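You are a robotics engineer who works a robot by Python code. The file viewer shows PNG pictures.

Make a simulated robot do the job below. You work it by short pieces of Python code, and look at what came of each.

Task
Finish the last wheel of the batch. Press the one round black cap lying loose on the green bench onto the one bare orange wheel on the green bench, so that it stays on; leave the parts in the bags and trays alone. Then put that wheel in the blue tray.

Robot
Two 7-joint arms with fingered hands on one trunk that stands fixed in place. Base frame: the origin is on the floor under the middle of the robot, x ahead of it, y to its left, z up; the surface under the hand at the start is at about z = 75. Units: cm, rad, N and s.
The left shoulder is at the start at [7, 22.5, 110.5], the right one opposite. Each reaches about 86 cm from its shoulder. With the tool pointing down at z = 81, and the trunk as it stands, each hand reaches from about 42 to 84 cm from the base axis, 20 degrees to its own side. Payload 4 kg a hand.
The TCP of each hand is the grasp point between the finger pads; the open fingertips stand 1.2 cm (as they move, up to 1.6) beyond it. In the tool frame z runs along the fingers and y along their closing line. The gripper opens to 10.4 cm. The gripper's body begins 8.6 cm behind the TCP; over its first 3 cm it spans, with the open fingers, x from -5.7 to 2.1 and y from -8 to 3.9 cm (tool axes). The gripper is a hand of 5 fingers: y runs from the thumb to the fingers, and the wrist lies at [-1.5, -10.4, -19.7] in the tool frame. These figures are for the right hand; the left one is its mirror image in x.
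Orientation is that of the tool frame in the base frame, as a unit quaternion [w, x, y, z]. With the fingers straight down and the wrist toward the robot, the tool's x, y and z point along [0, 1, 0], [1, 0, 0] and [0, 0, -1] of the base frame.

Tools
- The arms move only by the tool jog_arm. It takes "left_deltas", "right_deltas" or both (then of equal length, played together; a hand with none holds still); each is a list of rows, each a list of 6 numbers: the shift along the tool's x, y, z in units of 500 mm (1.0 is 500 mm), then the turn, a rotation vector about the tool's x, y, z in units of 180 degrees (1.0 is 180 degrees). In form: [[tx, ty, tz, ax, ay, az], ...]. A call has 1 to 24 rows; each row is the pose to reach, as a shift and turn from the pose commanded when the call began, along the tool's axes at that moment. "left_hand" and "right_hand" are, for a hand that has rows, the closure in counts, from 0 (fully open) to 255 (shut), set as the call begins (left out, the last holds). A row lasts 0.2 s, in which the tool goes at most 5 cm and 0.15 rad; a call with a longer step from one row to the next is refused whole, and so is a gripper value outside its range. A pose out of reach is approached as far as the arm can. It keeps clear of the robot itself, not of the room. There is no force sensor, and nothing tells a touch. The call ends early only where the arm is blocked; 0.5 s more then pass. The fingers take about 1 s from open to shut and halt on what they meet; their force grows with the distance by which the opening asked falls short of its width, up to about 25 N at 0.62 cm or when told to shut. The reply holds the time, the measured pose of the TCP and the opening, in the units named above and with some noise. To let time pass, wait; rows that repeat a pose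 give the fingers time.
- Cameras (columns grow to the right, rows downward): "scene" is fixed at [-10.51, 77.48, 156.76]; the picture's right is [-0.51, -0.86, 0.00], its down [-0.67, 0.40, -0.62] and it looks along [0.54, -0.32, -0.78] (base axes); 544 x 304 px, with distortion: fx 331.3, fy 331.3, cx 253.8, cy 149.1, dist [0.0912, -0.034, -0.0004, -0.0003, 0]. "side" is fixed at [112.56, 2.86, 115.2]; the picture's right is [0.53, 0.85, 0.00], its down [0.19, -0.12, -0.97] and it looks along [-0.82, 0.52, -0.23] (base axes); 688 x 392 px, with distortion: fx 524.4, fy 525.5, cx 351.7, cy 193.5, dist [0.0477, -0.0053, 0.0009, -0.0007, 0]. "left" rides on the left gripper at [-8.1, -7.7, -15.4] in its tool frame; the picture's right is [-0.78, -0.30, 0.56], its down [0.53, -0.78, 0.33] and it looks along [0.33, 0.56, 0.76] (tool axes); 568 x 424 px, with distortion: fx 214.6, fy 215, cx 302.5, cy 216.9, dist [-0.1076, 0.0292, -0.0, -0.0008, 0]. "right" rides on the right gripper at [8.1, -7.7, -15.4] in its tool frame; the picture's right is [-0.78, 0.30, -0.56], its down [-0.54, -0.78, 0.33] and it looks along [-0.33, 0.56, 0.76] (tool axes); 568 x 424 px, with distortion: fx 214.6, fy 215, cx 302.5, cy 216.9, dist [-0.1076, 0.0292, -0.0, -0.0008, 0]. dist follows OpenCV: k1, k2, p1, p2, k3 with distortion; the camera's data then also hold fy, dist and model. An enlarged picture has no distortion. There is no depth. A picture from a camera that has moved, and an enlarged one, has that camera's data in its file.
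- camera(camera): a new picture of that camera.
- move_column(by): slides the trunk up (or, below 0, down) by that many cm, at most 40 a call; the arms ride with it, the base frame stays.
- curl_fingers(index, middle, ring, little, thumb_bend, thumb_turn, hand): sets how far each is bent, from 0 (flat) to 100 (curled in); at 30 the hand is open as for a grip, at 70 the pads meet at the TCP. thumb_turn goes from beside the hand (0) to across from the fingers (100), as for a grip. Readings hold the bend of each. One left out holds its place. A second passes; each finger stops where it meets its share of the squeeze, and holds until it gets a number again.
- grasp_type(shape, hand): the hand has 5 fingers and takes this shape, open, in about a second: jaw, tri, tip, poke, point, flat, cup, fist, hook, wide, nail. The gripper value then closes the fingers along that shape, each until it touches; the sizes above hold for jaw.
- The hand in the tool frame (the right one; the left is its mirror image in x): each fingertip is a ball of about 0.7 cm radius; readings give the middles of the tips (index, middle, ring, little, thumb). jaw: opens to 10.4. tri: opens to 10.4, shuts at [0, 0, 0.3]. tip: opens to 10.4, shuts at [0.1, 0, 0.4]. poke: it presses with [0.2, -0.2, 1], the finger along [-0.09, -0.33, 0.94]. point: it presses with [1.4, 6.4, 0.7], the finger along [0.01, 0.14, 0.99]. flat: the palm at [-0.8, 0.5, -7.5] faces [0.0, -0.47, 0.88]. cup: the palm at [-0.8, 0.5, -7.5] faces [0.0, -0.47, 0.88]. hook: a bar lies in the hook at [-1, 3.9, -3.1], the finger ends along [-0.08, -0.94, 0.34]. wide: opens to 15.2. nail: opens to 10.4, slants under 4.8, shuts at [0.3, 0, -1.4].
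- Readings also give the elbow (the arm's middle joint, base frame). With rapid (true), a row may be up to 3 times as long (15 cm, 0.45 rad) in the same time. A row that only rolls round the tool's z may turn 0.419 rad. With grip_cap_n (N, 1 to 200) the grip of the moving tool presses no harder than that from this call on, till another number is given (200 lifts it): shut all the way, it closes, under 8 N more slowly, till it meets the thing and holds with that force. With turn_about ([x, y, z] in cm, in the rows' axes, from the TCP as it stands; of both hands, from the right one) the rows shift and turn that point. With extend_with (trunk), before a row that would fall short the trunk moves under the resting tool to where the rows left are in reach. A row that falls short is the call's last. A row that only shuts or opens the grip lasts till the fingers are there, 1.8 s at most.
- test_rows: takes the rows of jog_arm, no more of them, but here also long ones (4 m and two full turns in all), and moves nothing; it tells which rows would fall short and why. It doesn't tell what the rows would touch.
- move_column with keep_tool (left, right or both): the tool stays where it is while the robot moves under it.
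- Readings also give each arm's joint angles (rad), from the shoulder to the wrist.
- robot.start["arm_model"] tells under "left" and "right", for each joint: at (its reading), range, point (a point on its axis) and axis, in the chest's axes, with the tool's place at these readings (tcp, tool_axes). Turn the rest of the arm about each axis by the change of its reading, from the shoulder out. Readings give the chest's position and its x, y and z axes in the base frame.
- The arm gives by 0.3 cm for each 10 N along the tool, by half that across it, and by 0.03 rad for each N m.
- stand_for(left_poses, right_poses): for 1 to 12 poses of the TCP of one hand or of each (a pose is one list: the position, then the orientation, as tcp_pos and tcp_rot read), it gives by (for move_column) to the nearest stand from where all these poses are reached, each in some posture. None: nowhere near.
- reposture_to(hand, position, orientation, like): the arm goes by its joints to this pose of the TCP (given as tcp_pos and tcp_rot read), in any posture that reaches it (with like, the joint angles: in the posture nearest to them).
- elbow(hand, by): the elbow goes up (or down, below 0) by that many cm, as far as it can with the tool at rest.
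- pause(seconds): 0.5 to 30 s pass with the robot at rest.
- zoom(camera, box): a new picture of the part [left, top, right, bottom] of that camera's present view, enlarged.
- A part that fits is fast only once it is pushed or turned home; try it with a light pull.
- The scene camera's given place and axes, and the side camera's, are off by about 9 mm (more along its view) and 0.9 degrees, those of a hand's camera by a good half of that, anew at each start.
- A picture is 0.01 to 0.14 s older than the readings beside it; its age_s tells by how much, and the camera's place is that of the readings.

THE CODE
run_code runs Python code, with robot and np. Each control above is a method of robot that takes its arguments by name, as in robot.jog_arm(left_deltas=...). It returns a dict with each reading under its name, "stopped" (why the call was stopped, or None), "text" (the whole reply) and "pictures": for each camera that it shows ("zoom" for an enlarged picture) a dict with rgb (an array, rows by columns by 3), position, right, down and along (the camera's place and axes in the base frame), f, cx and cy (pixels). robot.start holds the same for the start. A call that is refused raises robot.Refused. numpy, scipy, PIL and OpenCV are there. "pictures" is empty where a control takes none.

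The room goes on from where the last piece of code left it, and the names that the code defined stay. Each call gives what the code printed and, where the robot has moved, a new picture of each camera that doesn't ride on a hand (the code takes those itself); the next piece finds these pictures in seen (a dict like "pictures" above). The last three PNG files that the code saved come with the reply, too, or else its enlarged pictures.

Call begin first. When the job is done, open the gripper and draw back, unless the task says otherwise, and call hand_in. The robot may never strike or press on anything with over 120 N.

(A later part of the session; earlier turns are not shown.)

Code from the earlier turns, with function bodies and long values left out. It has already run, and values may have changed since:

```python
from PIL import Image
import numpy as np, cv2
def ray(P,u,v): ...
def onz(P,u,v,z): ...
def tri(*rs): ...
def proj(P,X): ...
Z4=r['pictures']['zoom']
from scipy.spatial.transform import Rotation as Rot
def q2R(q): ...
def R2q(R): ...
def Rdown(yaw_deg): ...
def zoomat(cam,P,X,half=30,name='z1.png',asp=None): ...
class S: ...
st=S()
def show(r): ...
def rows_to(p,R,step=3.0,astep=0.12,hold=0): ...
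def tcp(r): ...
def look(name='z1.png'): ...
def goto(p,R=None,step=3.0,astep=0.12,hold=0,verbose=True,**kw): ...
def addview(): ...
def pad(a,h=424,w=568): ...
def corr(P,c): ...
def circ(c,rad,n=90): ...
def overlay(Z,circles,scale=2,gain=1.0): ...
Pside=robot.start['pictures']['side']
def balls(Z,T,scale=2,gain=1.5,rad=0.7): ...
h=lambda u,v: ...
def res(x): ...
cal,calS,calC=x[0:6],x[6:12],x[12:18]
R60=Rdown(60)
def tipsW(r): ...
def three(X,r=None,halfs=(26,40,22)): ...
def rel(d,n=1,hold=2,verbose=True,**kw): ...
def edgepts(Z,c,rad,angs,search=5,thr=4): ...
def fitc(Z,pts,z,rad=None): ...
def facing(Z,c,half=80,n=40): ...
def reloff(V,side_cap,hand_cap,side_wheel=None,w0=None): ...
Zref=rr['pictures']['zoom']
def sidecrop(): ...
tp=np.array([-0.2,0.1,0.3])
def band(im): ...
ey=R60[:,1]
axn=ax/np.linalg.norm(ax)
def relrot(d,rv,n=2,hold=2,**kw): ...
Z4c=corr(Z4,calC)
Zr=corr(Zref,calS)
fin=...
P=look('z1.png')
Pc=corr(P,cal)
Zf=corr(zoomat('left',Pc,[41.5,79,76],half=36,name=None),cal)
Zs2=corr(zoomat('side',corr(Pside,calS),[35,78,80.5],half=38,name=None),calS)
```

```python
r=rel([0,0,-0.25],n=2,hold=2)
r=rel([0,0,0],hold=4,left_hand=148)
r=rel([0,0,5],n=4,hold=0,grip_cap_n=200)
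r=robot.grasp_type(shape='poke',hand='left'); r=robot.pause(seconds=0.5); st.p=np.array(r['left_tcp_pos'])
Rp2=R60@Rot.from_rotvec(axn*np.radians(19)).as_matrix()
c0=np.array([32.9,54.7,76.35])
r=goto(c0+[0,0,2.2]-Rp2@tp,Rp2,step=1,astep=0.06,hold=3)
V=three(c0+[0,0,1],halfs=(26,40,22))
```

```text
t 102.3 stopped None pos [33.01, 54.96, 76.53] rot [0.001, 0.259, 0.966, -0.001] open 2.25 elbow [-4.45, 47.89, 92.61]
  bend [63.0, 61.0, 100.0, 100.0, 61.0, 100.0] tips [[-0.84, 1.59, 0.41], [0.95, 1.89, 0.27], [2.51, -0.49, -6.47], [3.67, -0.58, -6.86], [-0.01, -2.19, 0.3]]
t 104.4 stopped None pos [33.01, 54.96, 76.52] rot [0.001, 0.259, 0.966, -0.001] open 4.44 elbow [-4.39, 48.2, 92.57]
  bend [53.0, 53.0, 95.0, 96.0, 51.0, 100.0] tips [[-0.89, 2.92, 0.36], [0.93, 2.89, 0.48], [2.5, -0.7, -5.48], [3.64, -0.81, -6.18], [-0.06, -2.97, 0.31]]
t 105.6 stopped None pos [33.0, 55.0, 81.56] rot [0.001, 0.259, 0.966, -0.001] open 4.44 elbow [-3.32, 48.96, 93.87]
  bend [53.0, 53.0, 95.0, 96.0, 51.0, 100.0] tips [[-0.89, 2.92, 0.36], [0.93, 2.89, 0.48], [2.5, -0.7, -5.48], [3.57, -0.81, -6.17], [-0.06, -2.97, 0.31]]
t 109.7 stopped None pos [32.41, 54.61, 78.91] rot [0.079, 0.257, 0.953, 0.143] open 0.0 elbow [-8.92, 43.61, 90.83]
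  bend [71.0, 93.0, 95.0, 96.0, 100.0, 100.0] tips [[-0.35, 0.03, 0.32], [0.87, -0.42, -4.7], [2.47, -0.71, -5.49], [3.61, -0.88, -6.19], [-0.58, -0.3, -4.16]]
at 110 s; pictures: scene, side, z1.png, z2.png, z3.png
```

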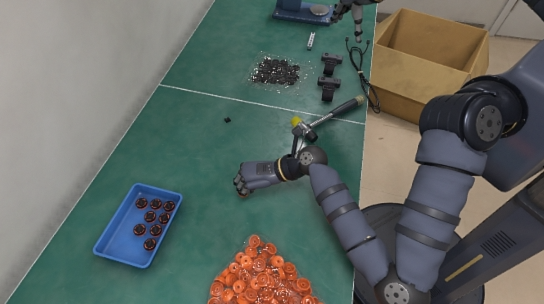

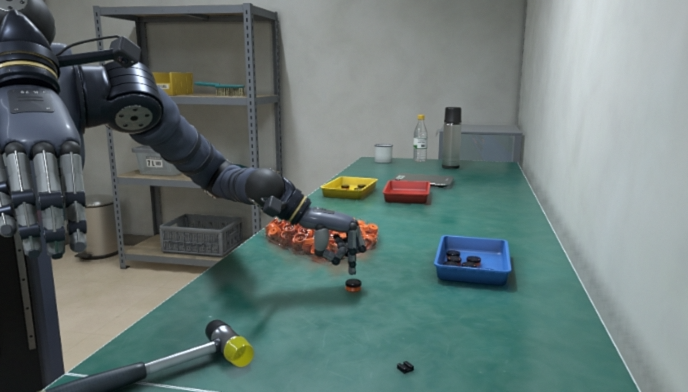

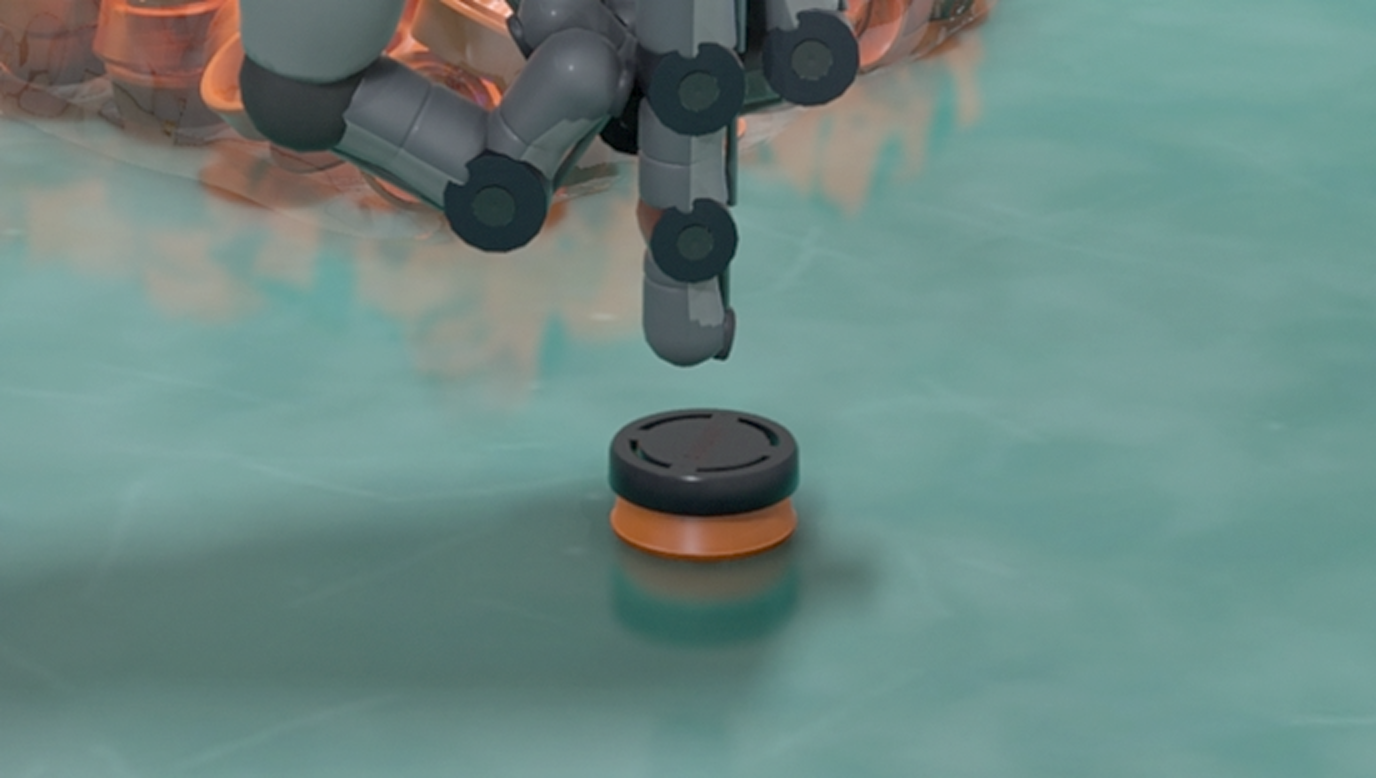

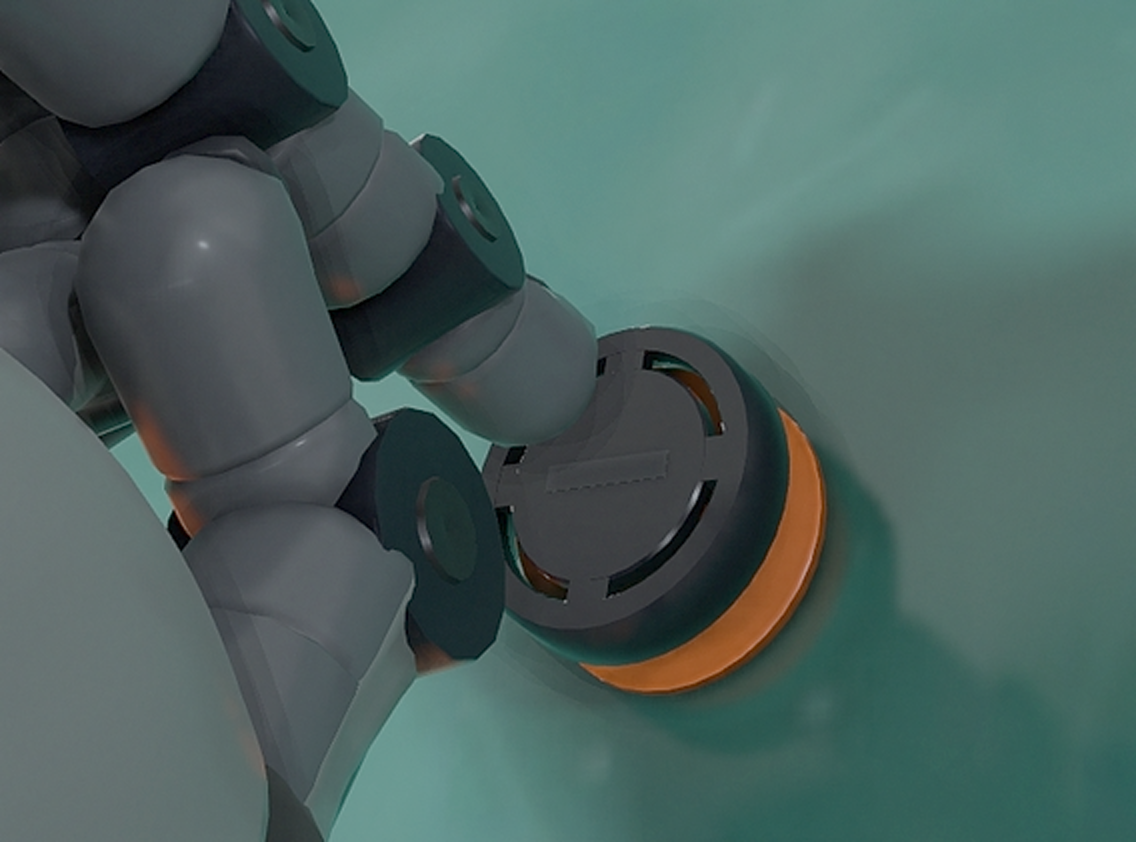

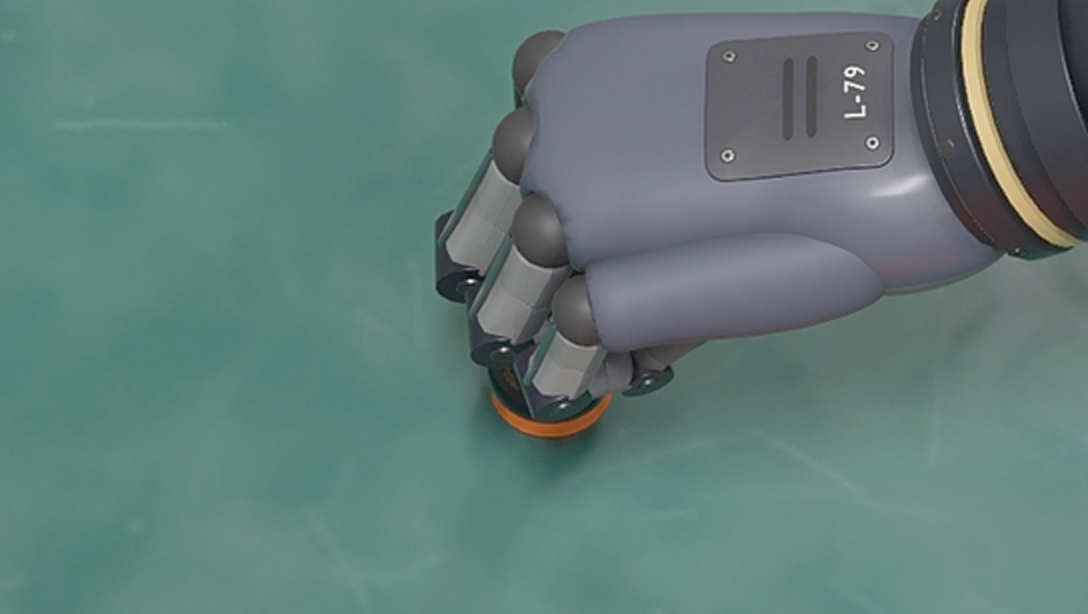

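```python
cs,e1=tri(ray(V[0],*h(704,442)),ray(V[1],*h(607,472)))
b,e=tri(ray(V[0],*h(685,324)),ray(V[1],*h(519,367))); off=b-cs; print(cs,b,e1,e,off,R60.T@off)
def sidecrop2():
    a=zoomat('side',corr(Pside,calS),c0+[0,0,1],half=33,name=None)
    g=np.clip(255*(a['rgb']/255.)**0.7,0,255).astype(np.uint8)
    return cv2.resize(g,None,fx=3,fy=3,interpolation=cv2.INTER_CUBIC)[420:900,860:1240]
d=-off-0.7*ey; d[2]=-(off[2]-0.7-0.3)
r=rel(d,n=3,hold=2); ims=[sidecrop2()]
r=rel([0,0,-0.55],n=3,hold=2); ims.append(sidecrop2())
r=rel([0,0,-0.35],n=2,hold=2); ims.append(sidecrop2())
V=three(c0+[0,0,1],halfs=(26,40,22))
Image.fromarray(np.hstack(ims)).save('z3.png')
```

```text
[32.707 54.956 76.347] [32.916 54.426 78.536] [np.float64(0.005383855784617924), np.float64(0.005383855784622471)] [np.float64(0.02760025895131342), np.float64(0.027600258951350157)] [ 0.209 -0.53   2.189] [-0.446 -0.354 -2.189]
t 110.9 stopped None pos [32.1, 54.46, 77.7] rot [0.079, 0.257, 0.953, 0.143] open 0.0 elbow [-9.27, 43.26, 91.01]
  bend [71.0, 93.0, 95.0, 96.0, 100.0, 100.0] tips [[-0.35, 0.03, 0.32], [0.87, -0.42, -4.7], [2.47, -0.71, -5.49], [3.61, -0.88, -6.19], [-0.58, -0.3, -4.16]]
t 112.4 stopped None pos [32.03, 54.38, 77.27] rot [0.079, 0.257, 0.952, 0.144] open 0.0 elbow [-9.42, 42.8, 90.88]
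  bend [71.0, 93.0, 95.0, 96.0, 100.0, 100.0] tips [[-0.14, 0.01, 0.31], [0.87, -0.42, -4.7], [2.47, -0.71, -5.49], [3.61, -0.88, -6.19], [-0.58, -0.3, -4.16]]
t 113.6 stopped None pos [32.04, 54.47, 77.24] rot [0.081, 0.256, 0.952, 0.147] open 0.0 elbow [-9.31, 42.99, 90.45]
  bend [71.0, 93.0, 95.0, 96.0, 100.0, 100.0] tips [[-0.22, -0.07, 0.29], [0.87, -0.42, -4.7], [2.47, -0.71, -5.49], [3.61, -0.88, -6.19], [-0.58, -0.3, -4.16]]
at 114 s; pictures: scene, side, z1.png, z2.png, z3.png
```

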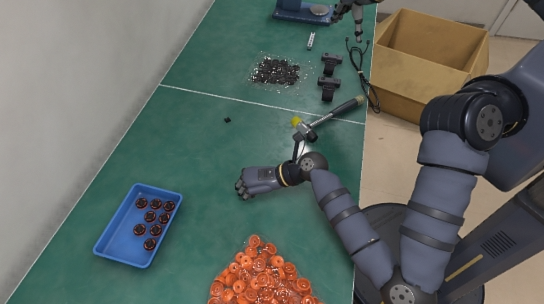

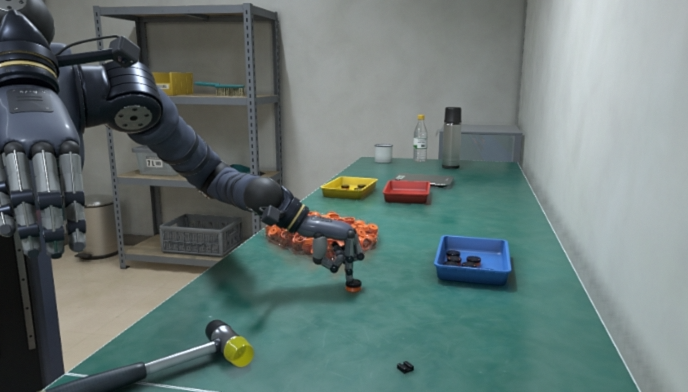

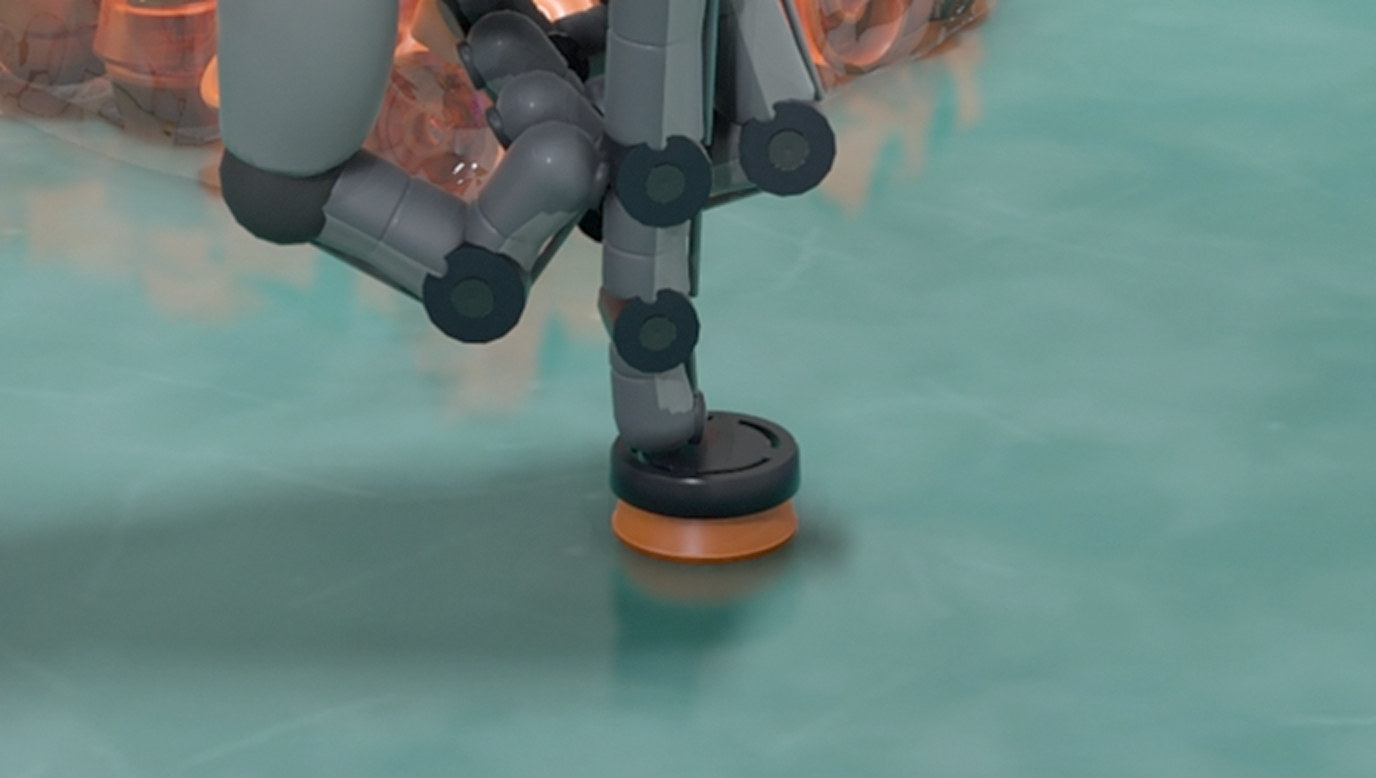

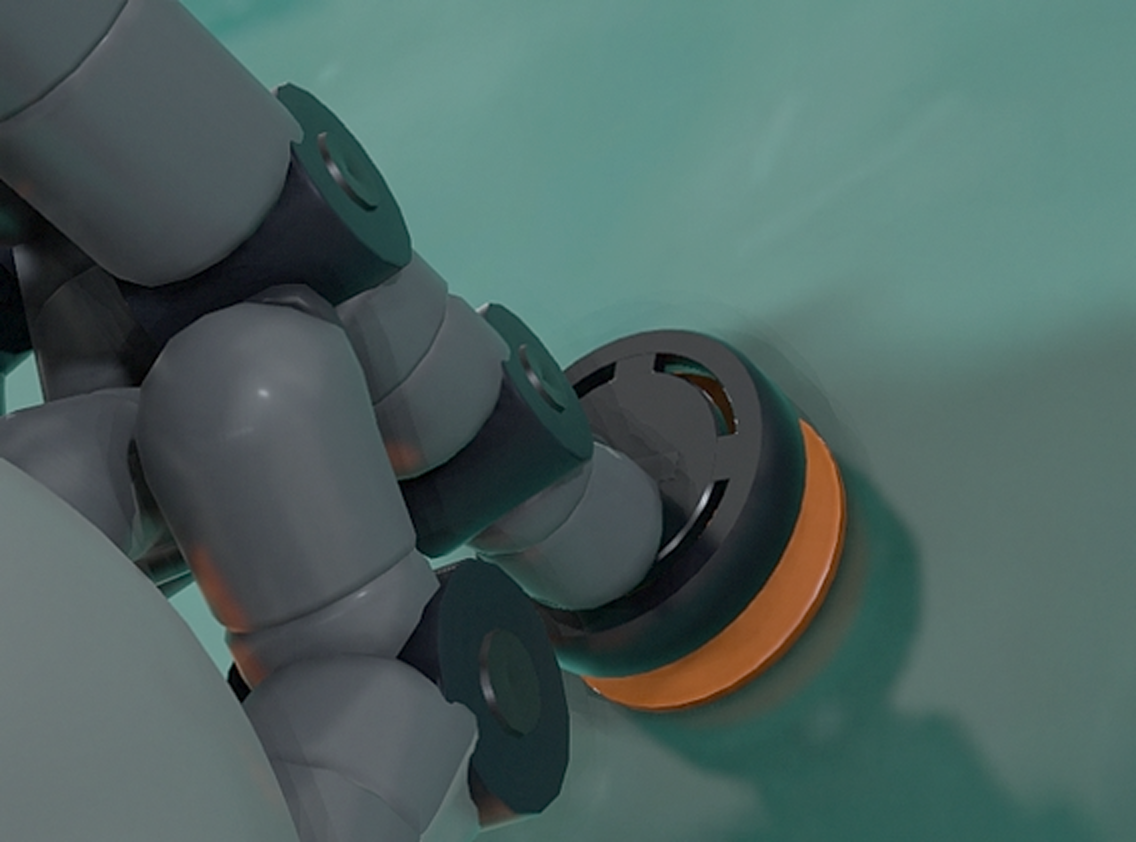

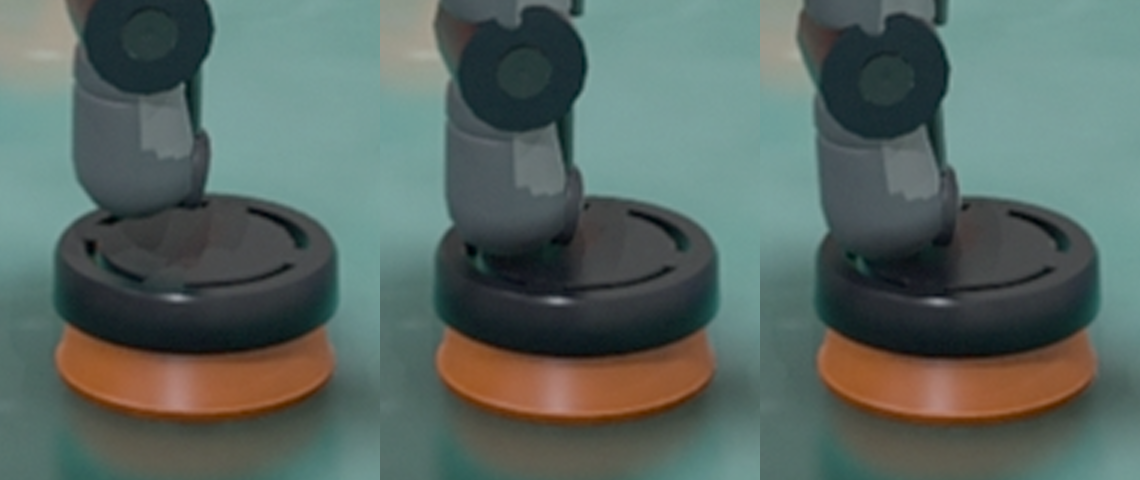

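```python
r=rel([0,0,1.2],n=4,hold=0)
r=goto([32.75,54.95,82],R60,step=1,astep=0.08,hold=1)
r=robot.grasp_type(shape='tri',hand='left')
r=rel([0,0,0],hold=3,left_hand=148)
r=goto([32.75,54.95,77.6],R60,step=1.5,hold=2)
V=three(c0,halfs=(26,40,22))
```

```text
t 114.8 stopped None pos [32.15, 54.54, 78.03] rot [0.079, 0.257, 0.952, 0.144] open 0.0 elbow [-9.15, 42.89, 90.59]
  bend [71.0, 93.0, 95.0, 96.0, 100.0, 100.0] tips [[-0.27, 0.01, 0.34], [0.87, -0.42, -4.7], [2.47, -0.71, -5.49], [3.61, -0.88, -6.19], [-0.58, -0.3, -4.16]]
t 116.3 stopped None pos [32.53, 54.8, 82.09] rot [-0.001, 0.259, 0.966, 0.002] open 0.0 elbow [-3.84, 49.1, 94.06]
  bend [71.0, 93.0, 95.0, 96.0, 100.0, 100.0] tips [[-0.19, 0.12, 0.25], [0.87, -0.42, -4.7], [2.47, -0.71, -5.49], [3.61, -0.88, -6.19], [-0.58, -0.3, -4.16]]
t 119.2 stopped None pos [32.54, 54.81, 82.06] rot [0.0, 0.259, 0.966, 0.002] open 4.26 elbow [-3.84, 49.1, 94.06]
  bend [54.0, 53.0, 95.0, 96.0, 55.0, 100.0] tips [[-0.82, 2.76, 0.43], [0.9, 2.92, 0.38], [2.52, -0.61, -5.56], [3.72, -0.79, -6.18], [0.02, -2.92, 0.31]]
t 120.3 stopped None pos [32.84, 54.78, 77.6] rot [0.0, 0.259, 0.966, 0.002] open 4.24 elbow [-4.44, 48.38, 93.23]
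  bend [54.0, 53.0, 95.0, 96.0, 55.0, 100.0] tips [[-0.82, 2.76, 0.43], [0.9, 2.92, 0.38], [2.52, -0.61, -5.56], [3.72, -0.79, -6.18], [0.02, -2.92, 0.31]]
at 120 s; pictures: scene, side, z1.png, z2.png, z3.png
```

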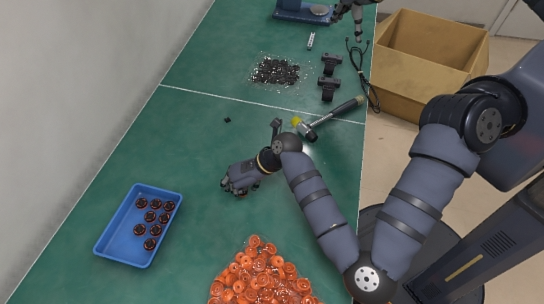

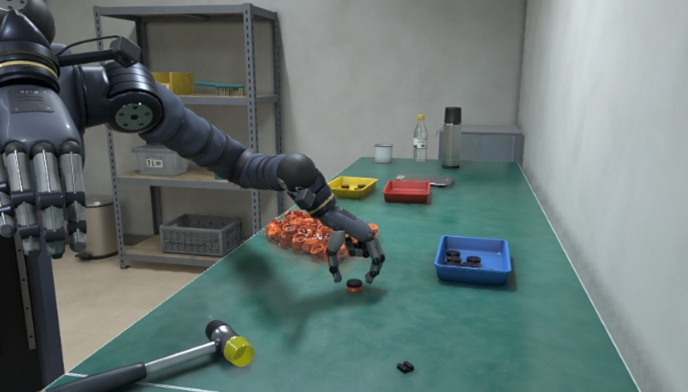

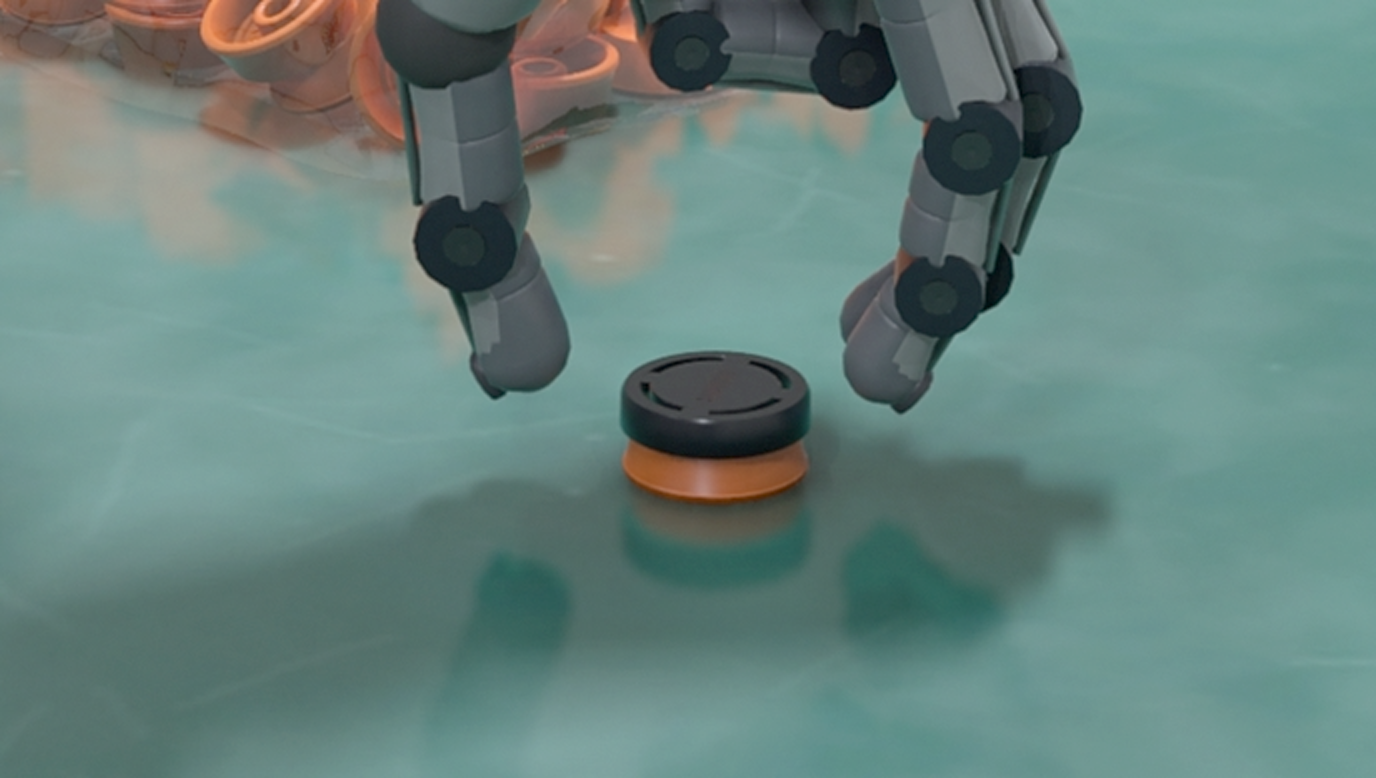

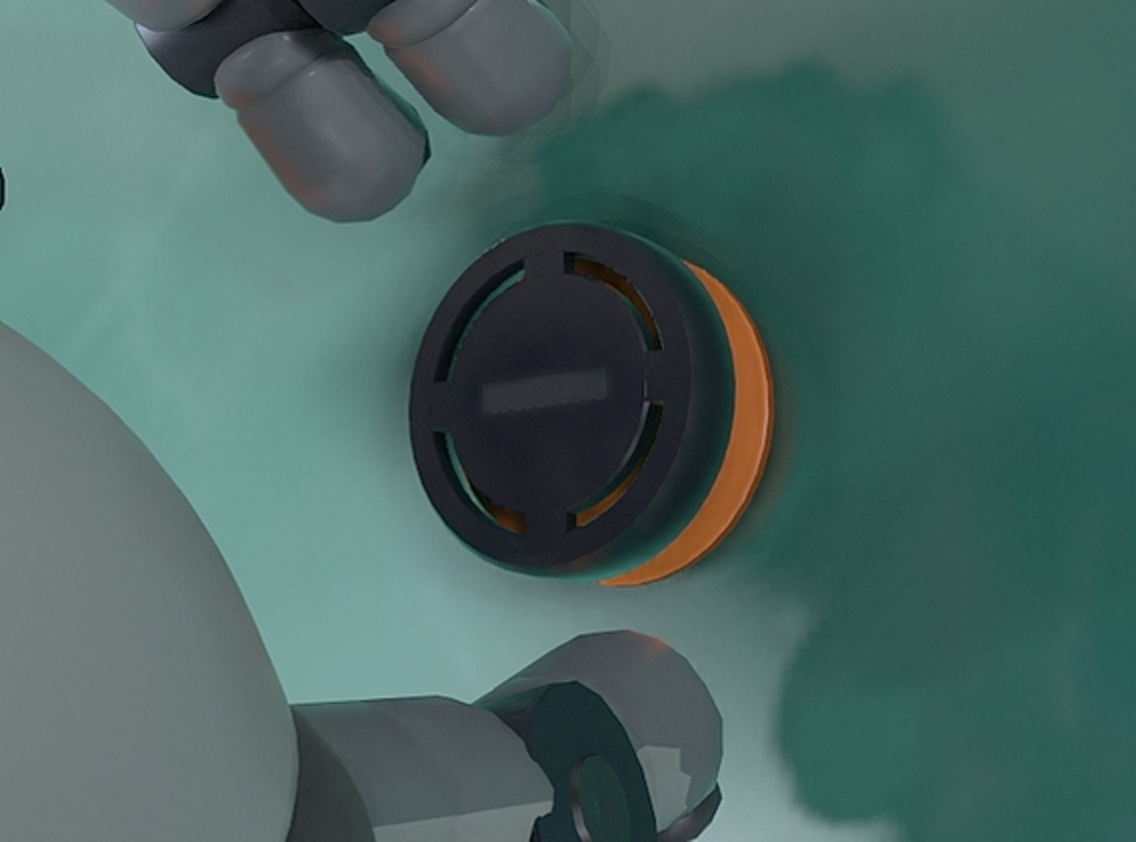

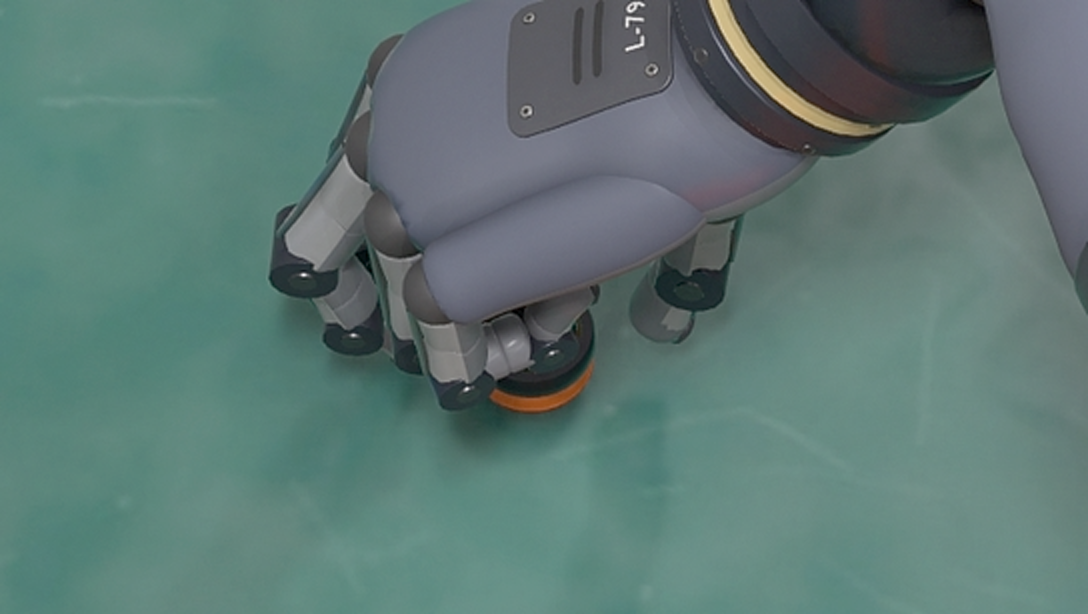

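```python
cs,e1=tri(ray(V[0],*h(716,384)),ray(V[1],*h(545,391))); p,R=tcp(r); ot=R60.T@(cs-p); print(cs,ot)
dxy=R60@np.array([ot[0],ot[1],0])
r=rel([dxy[0],dxy[1],-1.05],n=3,hold=2)
r=rel([0,0,0],hold=5,left_hand=255,grip_cap_n=5)
zgrip=st.p[2]
r=rel([0,0,1.0],n=2,hold=2)
V=three(c0,halfs=(26,40,22))
A,B,C_,D=np.array([48.3,80.1]),np.array([38.2,70.6]),np.array([24.64,84.9]),np.array([34.96,94.4])
ctr=(A+B+C_+D)/4; uu=(C_-B+D-A); uu/=np.linalg.norm(uu); vv=np.array([uu[1],-uu[0]])
spot=ctr+5.6*uu+0.7*vv; print(ctr,uu,vv,spot)
R50=Rdown(50)
for z in (84,76.5):
    print(robot.test_rows(left_deltas=rows_to([*spot,z],R50))['text'])
```

```text
[32.907 55.051 76.385] [0.077 0.269 1.215]
t 121.4 stopped None pos [33.02, 55.17, 76.59] rot [0.0, 0.259, 0.966, 0.002] open 4.24 elbow [-4.4, 48.19, 93.05]
  bend [54.0, 53.0, 95.0, 96.0, 55.0, 100.0] tips [[-0.82, 2.76, 0.43], [0.9, 2.92, 0.38], [2.52, -0.61, -5.56], [3.72, -0.79, -6.18], [0.02, -2.92, 0.31]]
t 123.6 stopped None pos [33.01, 55.15, 76.59] rot [0.0, 0.259, 0.966, 0.002] open 2.52 elbow [-4.45, 47.87, 92.9]
  bend [61.0, 61.0, 99.0, 100.0, 60.0, 100.0] tips [[-0.94, 1.69, 0.44], [0.85, 1.87, 0.3], [2.5, -0.57, -6.1], [3.59, -0.66, -6.74], [0.03, -2.1, 0.3]]
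t 124.5 stopped None pos [32.82, 55.33, 77.54] rot [0.0, 0.259, 0.966, 0.002] open 2.44 elbow [-4.46, 48.08, 93.27]
  bend [61.0, 60.0, 99.0, 100.0, 60.0, 100.0] tips [[-0.94, 1.69, 0.44], [0.91, 2.0, 0.4], [2.5, -0.57, -6.1], [3.59, -0.66, -6.74], [0.03, -2.1, 0.3]]
[36.525 82.5  ] [-0.685  0.728] [0.728 0.685] [33.198 87.059]
every row is in reach
left fingertips at the last pose, as now bent (base frame): [[35.1, 87.8, 83.5], [33.9, 89.1, 83.5], [31.0, 88.1, 90.0], [30.1, 88.8, 90.6], [31.9, 85.4, 83.6]]
every row is in reach
left fingertips at the last pose, as now bent (base frame): [[35.1, 87.8, 76.0], [33.9, 89.1, 76.0], [31.0, 88.1, 82.5], [30.1, 88.8, 83.1], [31.9, 85.4, 76.1]]
at 125 s; pictures: scene, side, z1.png, z2.png, z3.png
```

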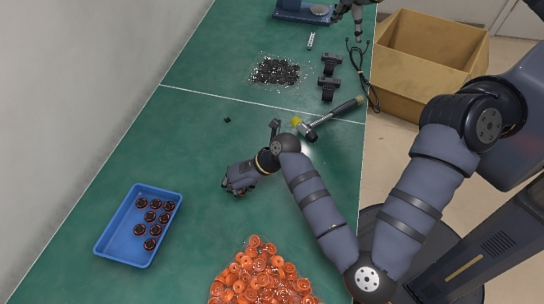

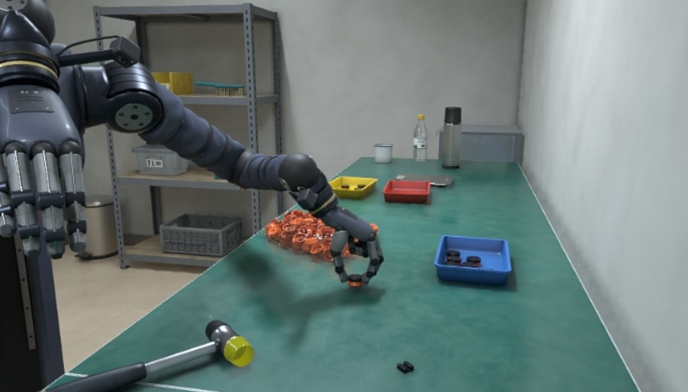

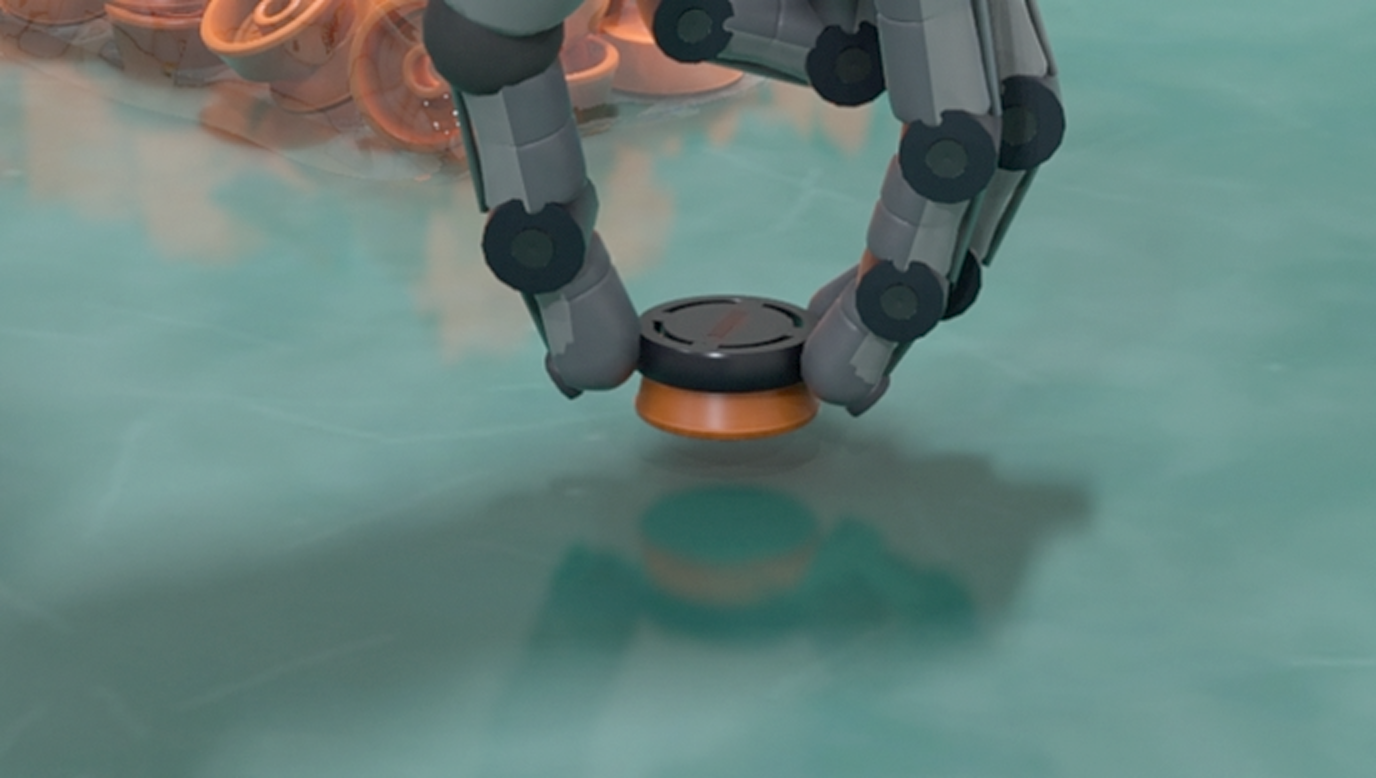

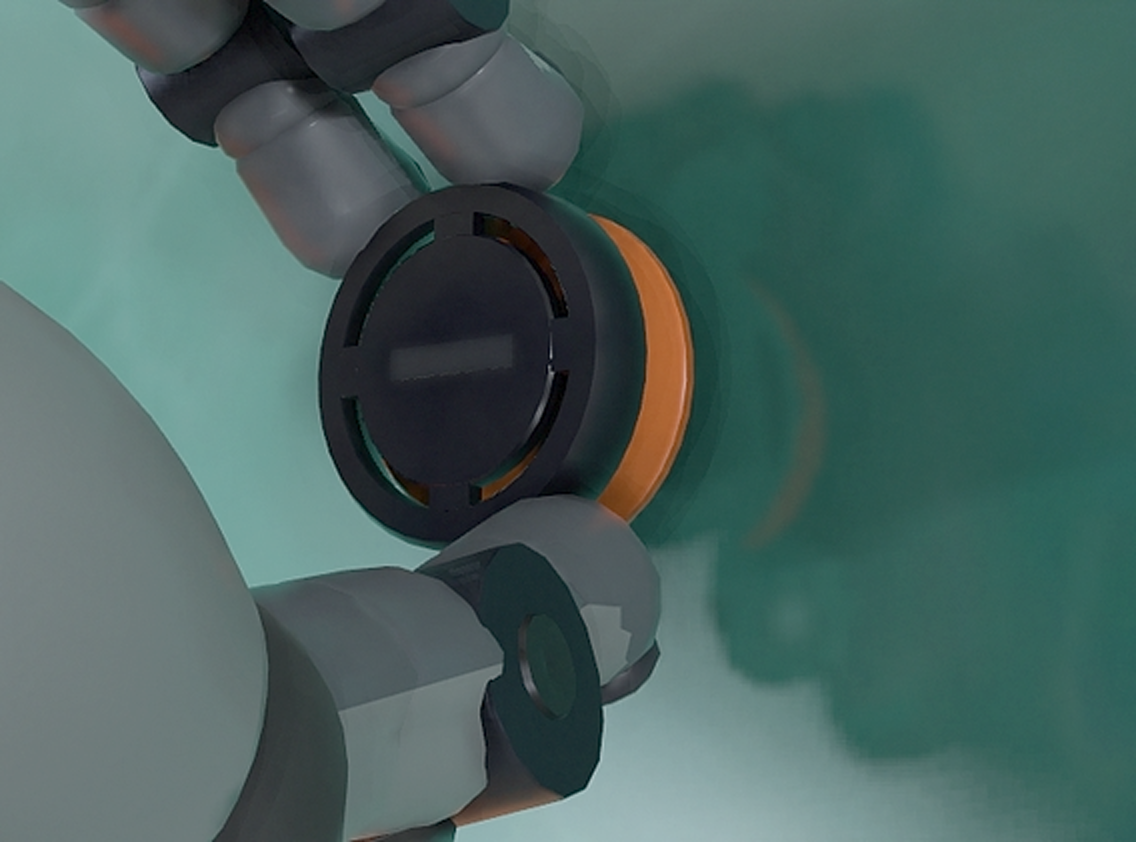

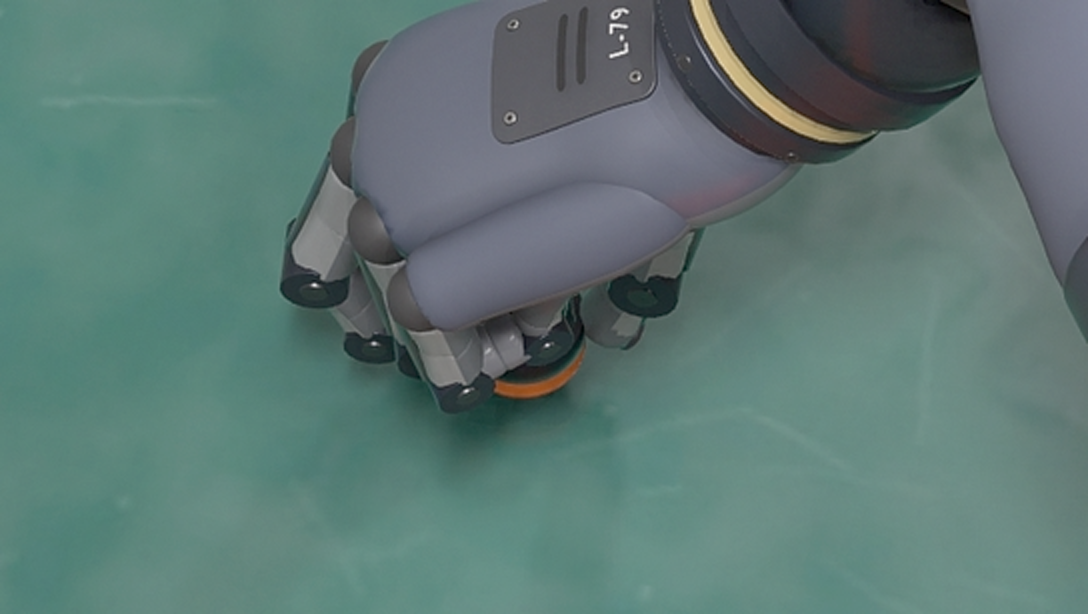

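```python
R55=Rdown(55)
r=rel([0,0,7.5],n=5,hold=0)
r=goto([*spot,85],R55,step=2,hold=0)
r=goto([*spot,81.5],R55,step=1,hold=2)
print(r['left_joint angles'],r['chest position'])
V=three(np.array([*spot,77.5]),halfs=(32,70,34))
```

```text
t 125.9 stopped None pos [32.83, 55.31, 85.0] rot [0.0, 0.259, 0.966, 0.002] open 2.34 elbow [-2.69, 49.91, 94.73]
  bend [61.0, 60.0, 99.0, 100.0, 60.0, 100.0] tips [[-0.91, 1.81, 0.5], [0.91, 2.0, 0.4], [2.5, -0.57, -6.1], [3.59, -0.66, -6.74], [0.03, -2.1, 0.3]]
t 129.7 stopped None pos [33.32, 86.97, 84.89] rot [0.001, 0.3, 0.954, -0.002] open 2.46 elbow [6.68, 55.08, 104.95]
  bend [61.0, 61.0, 100.0, 100.0, 60.0, 100.0] tips [[-0.86, 1.82, 0.41], [0.79, 1.94, 0.26], [2.55, -0.42, -6.42], [3.68, -0.66, -6.93], [0.03, -2.1, 0.3]]
t 131.1 stopped None pos [33.06, 87.15, 81.45] rot [0.001, 0.3, 0.954, -0.002] open 2.39 elbow [7.05, 54.81, 103.67]
  bend [61.0, 60.0, 100.0, 100.0, 61.0, 100.0] tips [[-0.86, 1.82, 0.41], [0.79, 2.0, 0.36], [2.48, -0.59, -6.21], [3.53, -0.7, -6.81], [0.03, -2.1, 0.3]]
[-0.255, 1.34, 0.414, 0.785, 1.223, -0.878, 0.14] [-0.05, 0.07, 110.45]
at 131 s; pictures: scene, side, z1.png, z2.png, z3.png
```

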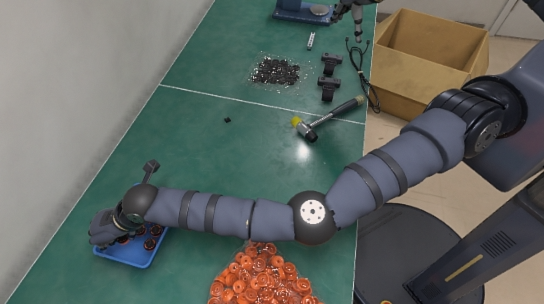

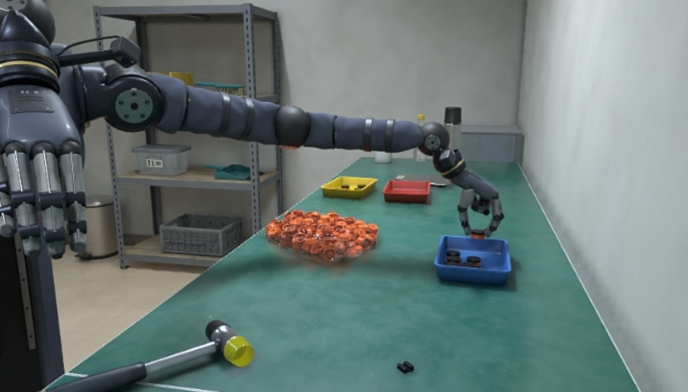

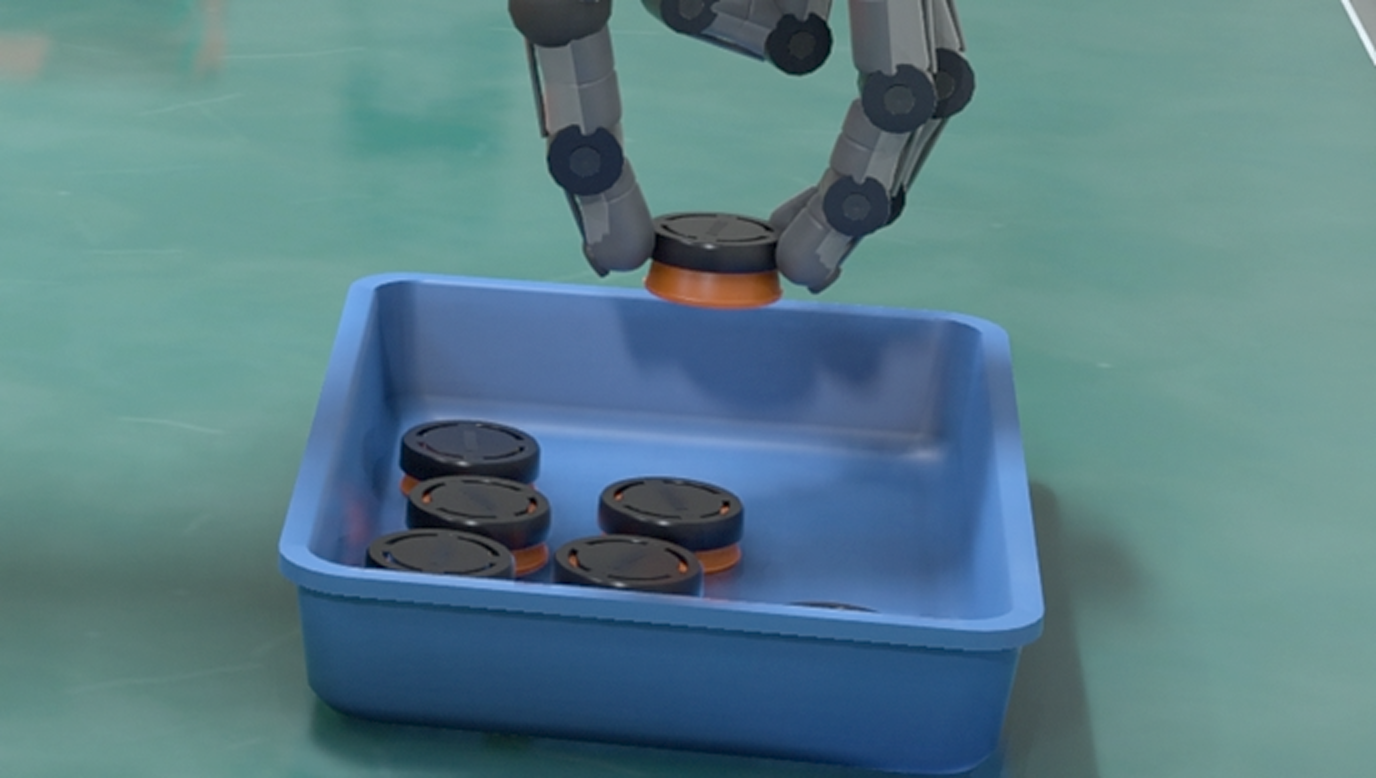

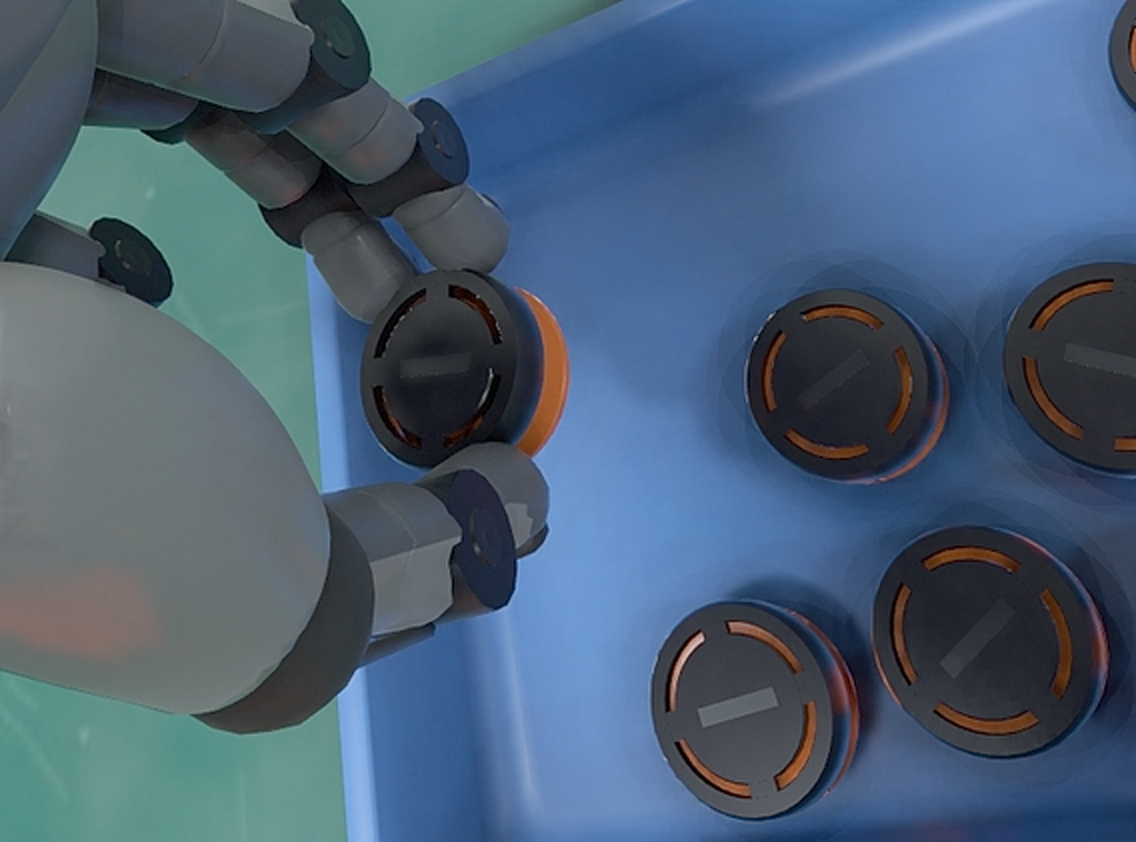

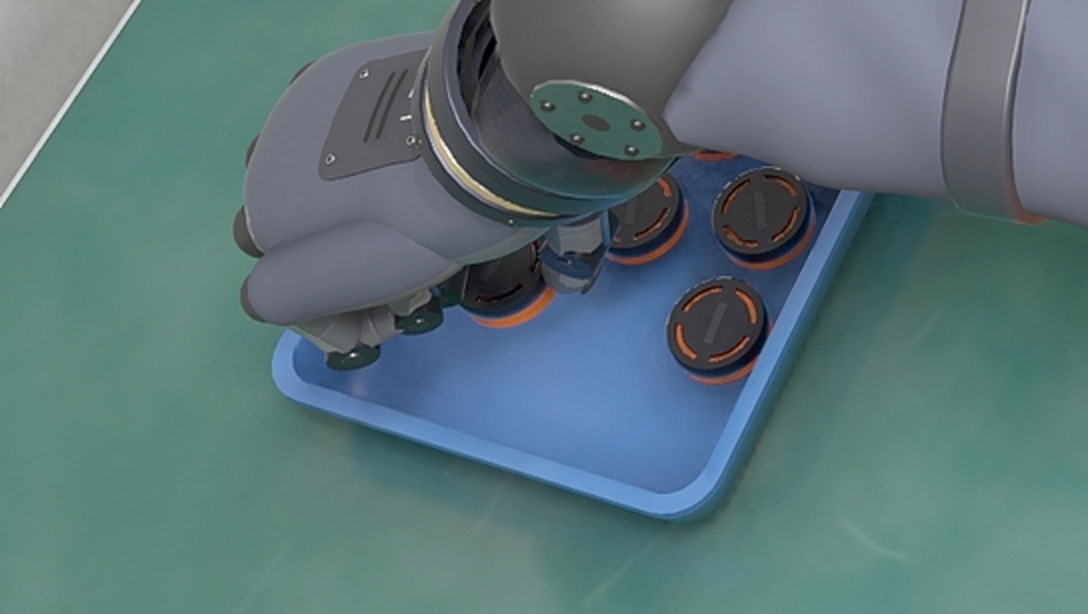

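```python
uv=lambda X:np.array([(X[:2]-ctr)@uu,(X[:2]-ctr)@vv])
for px in [(837,381),(738,707),(979,637)]:
    X=onz(V[1],*h(*px),76.5); print(X,uv(X))
for px in [(330,420),(365,750),(560,60),(660,18)]:
    X=onz(V[1],*h(*px),78.35); print('inner rim',X,uv(X))
print(uv(st.p),[uv(t) for t in tipsW(r)[[0,1,4]]])
r=rel([0,0,-4.0],n=6,hold=2)
V=three(np.array([*spot,77.0]),halfs=(32,60,34))
```

```text
[35.827 83.443 76.5  ] [1.165 0.137]
[30.745 82.505 76.5  ] [ 3.964 -4.207]
[33.644 80.037 76.5  ] [ 0.18  -3.786]
inner rim [30.714 90.684 78.35 ] [9.942 1.374]
inner rim [26.921 86.811 78.35 ] [ 9.721 -4.042]
inner rim [38.537 89.944 78.35 ] [4.044 6.566]
inner rim [39.927 88.448 78.35 ] [2.002 6.553]
[5.761 0.662] [array([5.291, 2.619]), array([6.943, 2.456]), array([ 5.358, -1.4  ])]
t 132.8 stopped None pos [33.17, 87.07, 77.39] rot [0.001, 0.3, 0.954, -0.002] open 2.39 elbow [8.19, 54.45, 101.25]
  bend [61.0, 60.0, 100.0, 100.0, 61.0, 100.0] tips [[-0.86, 1.82, 0.41], [0.79, 2.0, 0.36], [2.48, -0.59, -6.21], [3.53, -0.7, -6.81], [0.03, -2.1, 0.3]]
at 133 s; pictures: scene, side, z1.png, z2.png, z3.png
```

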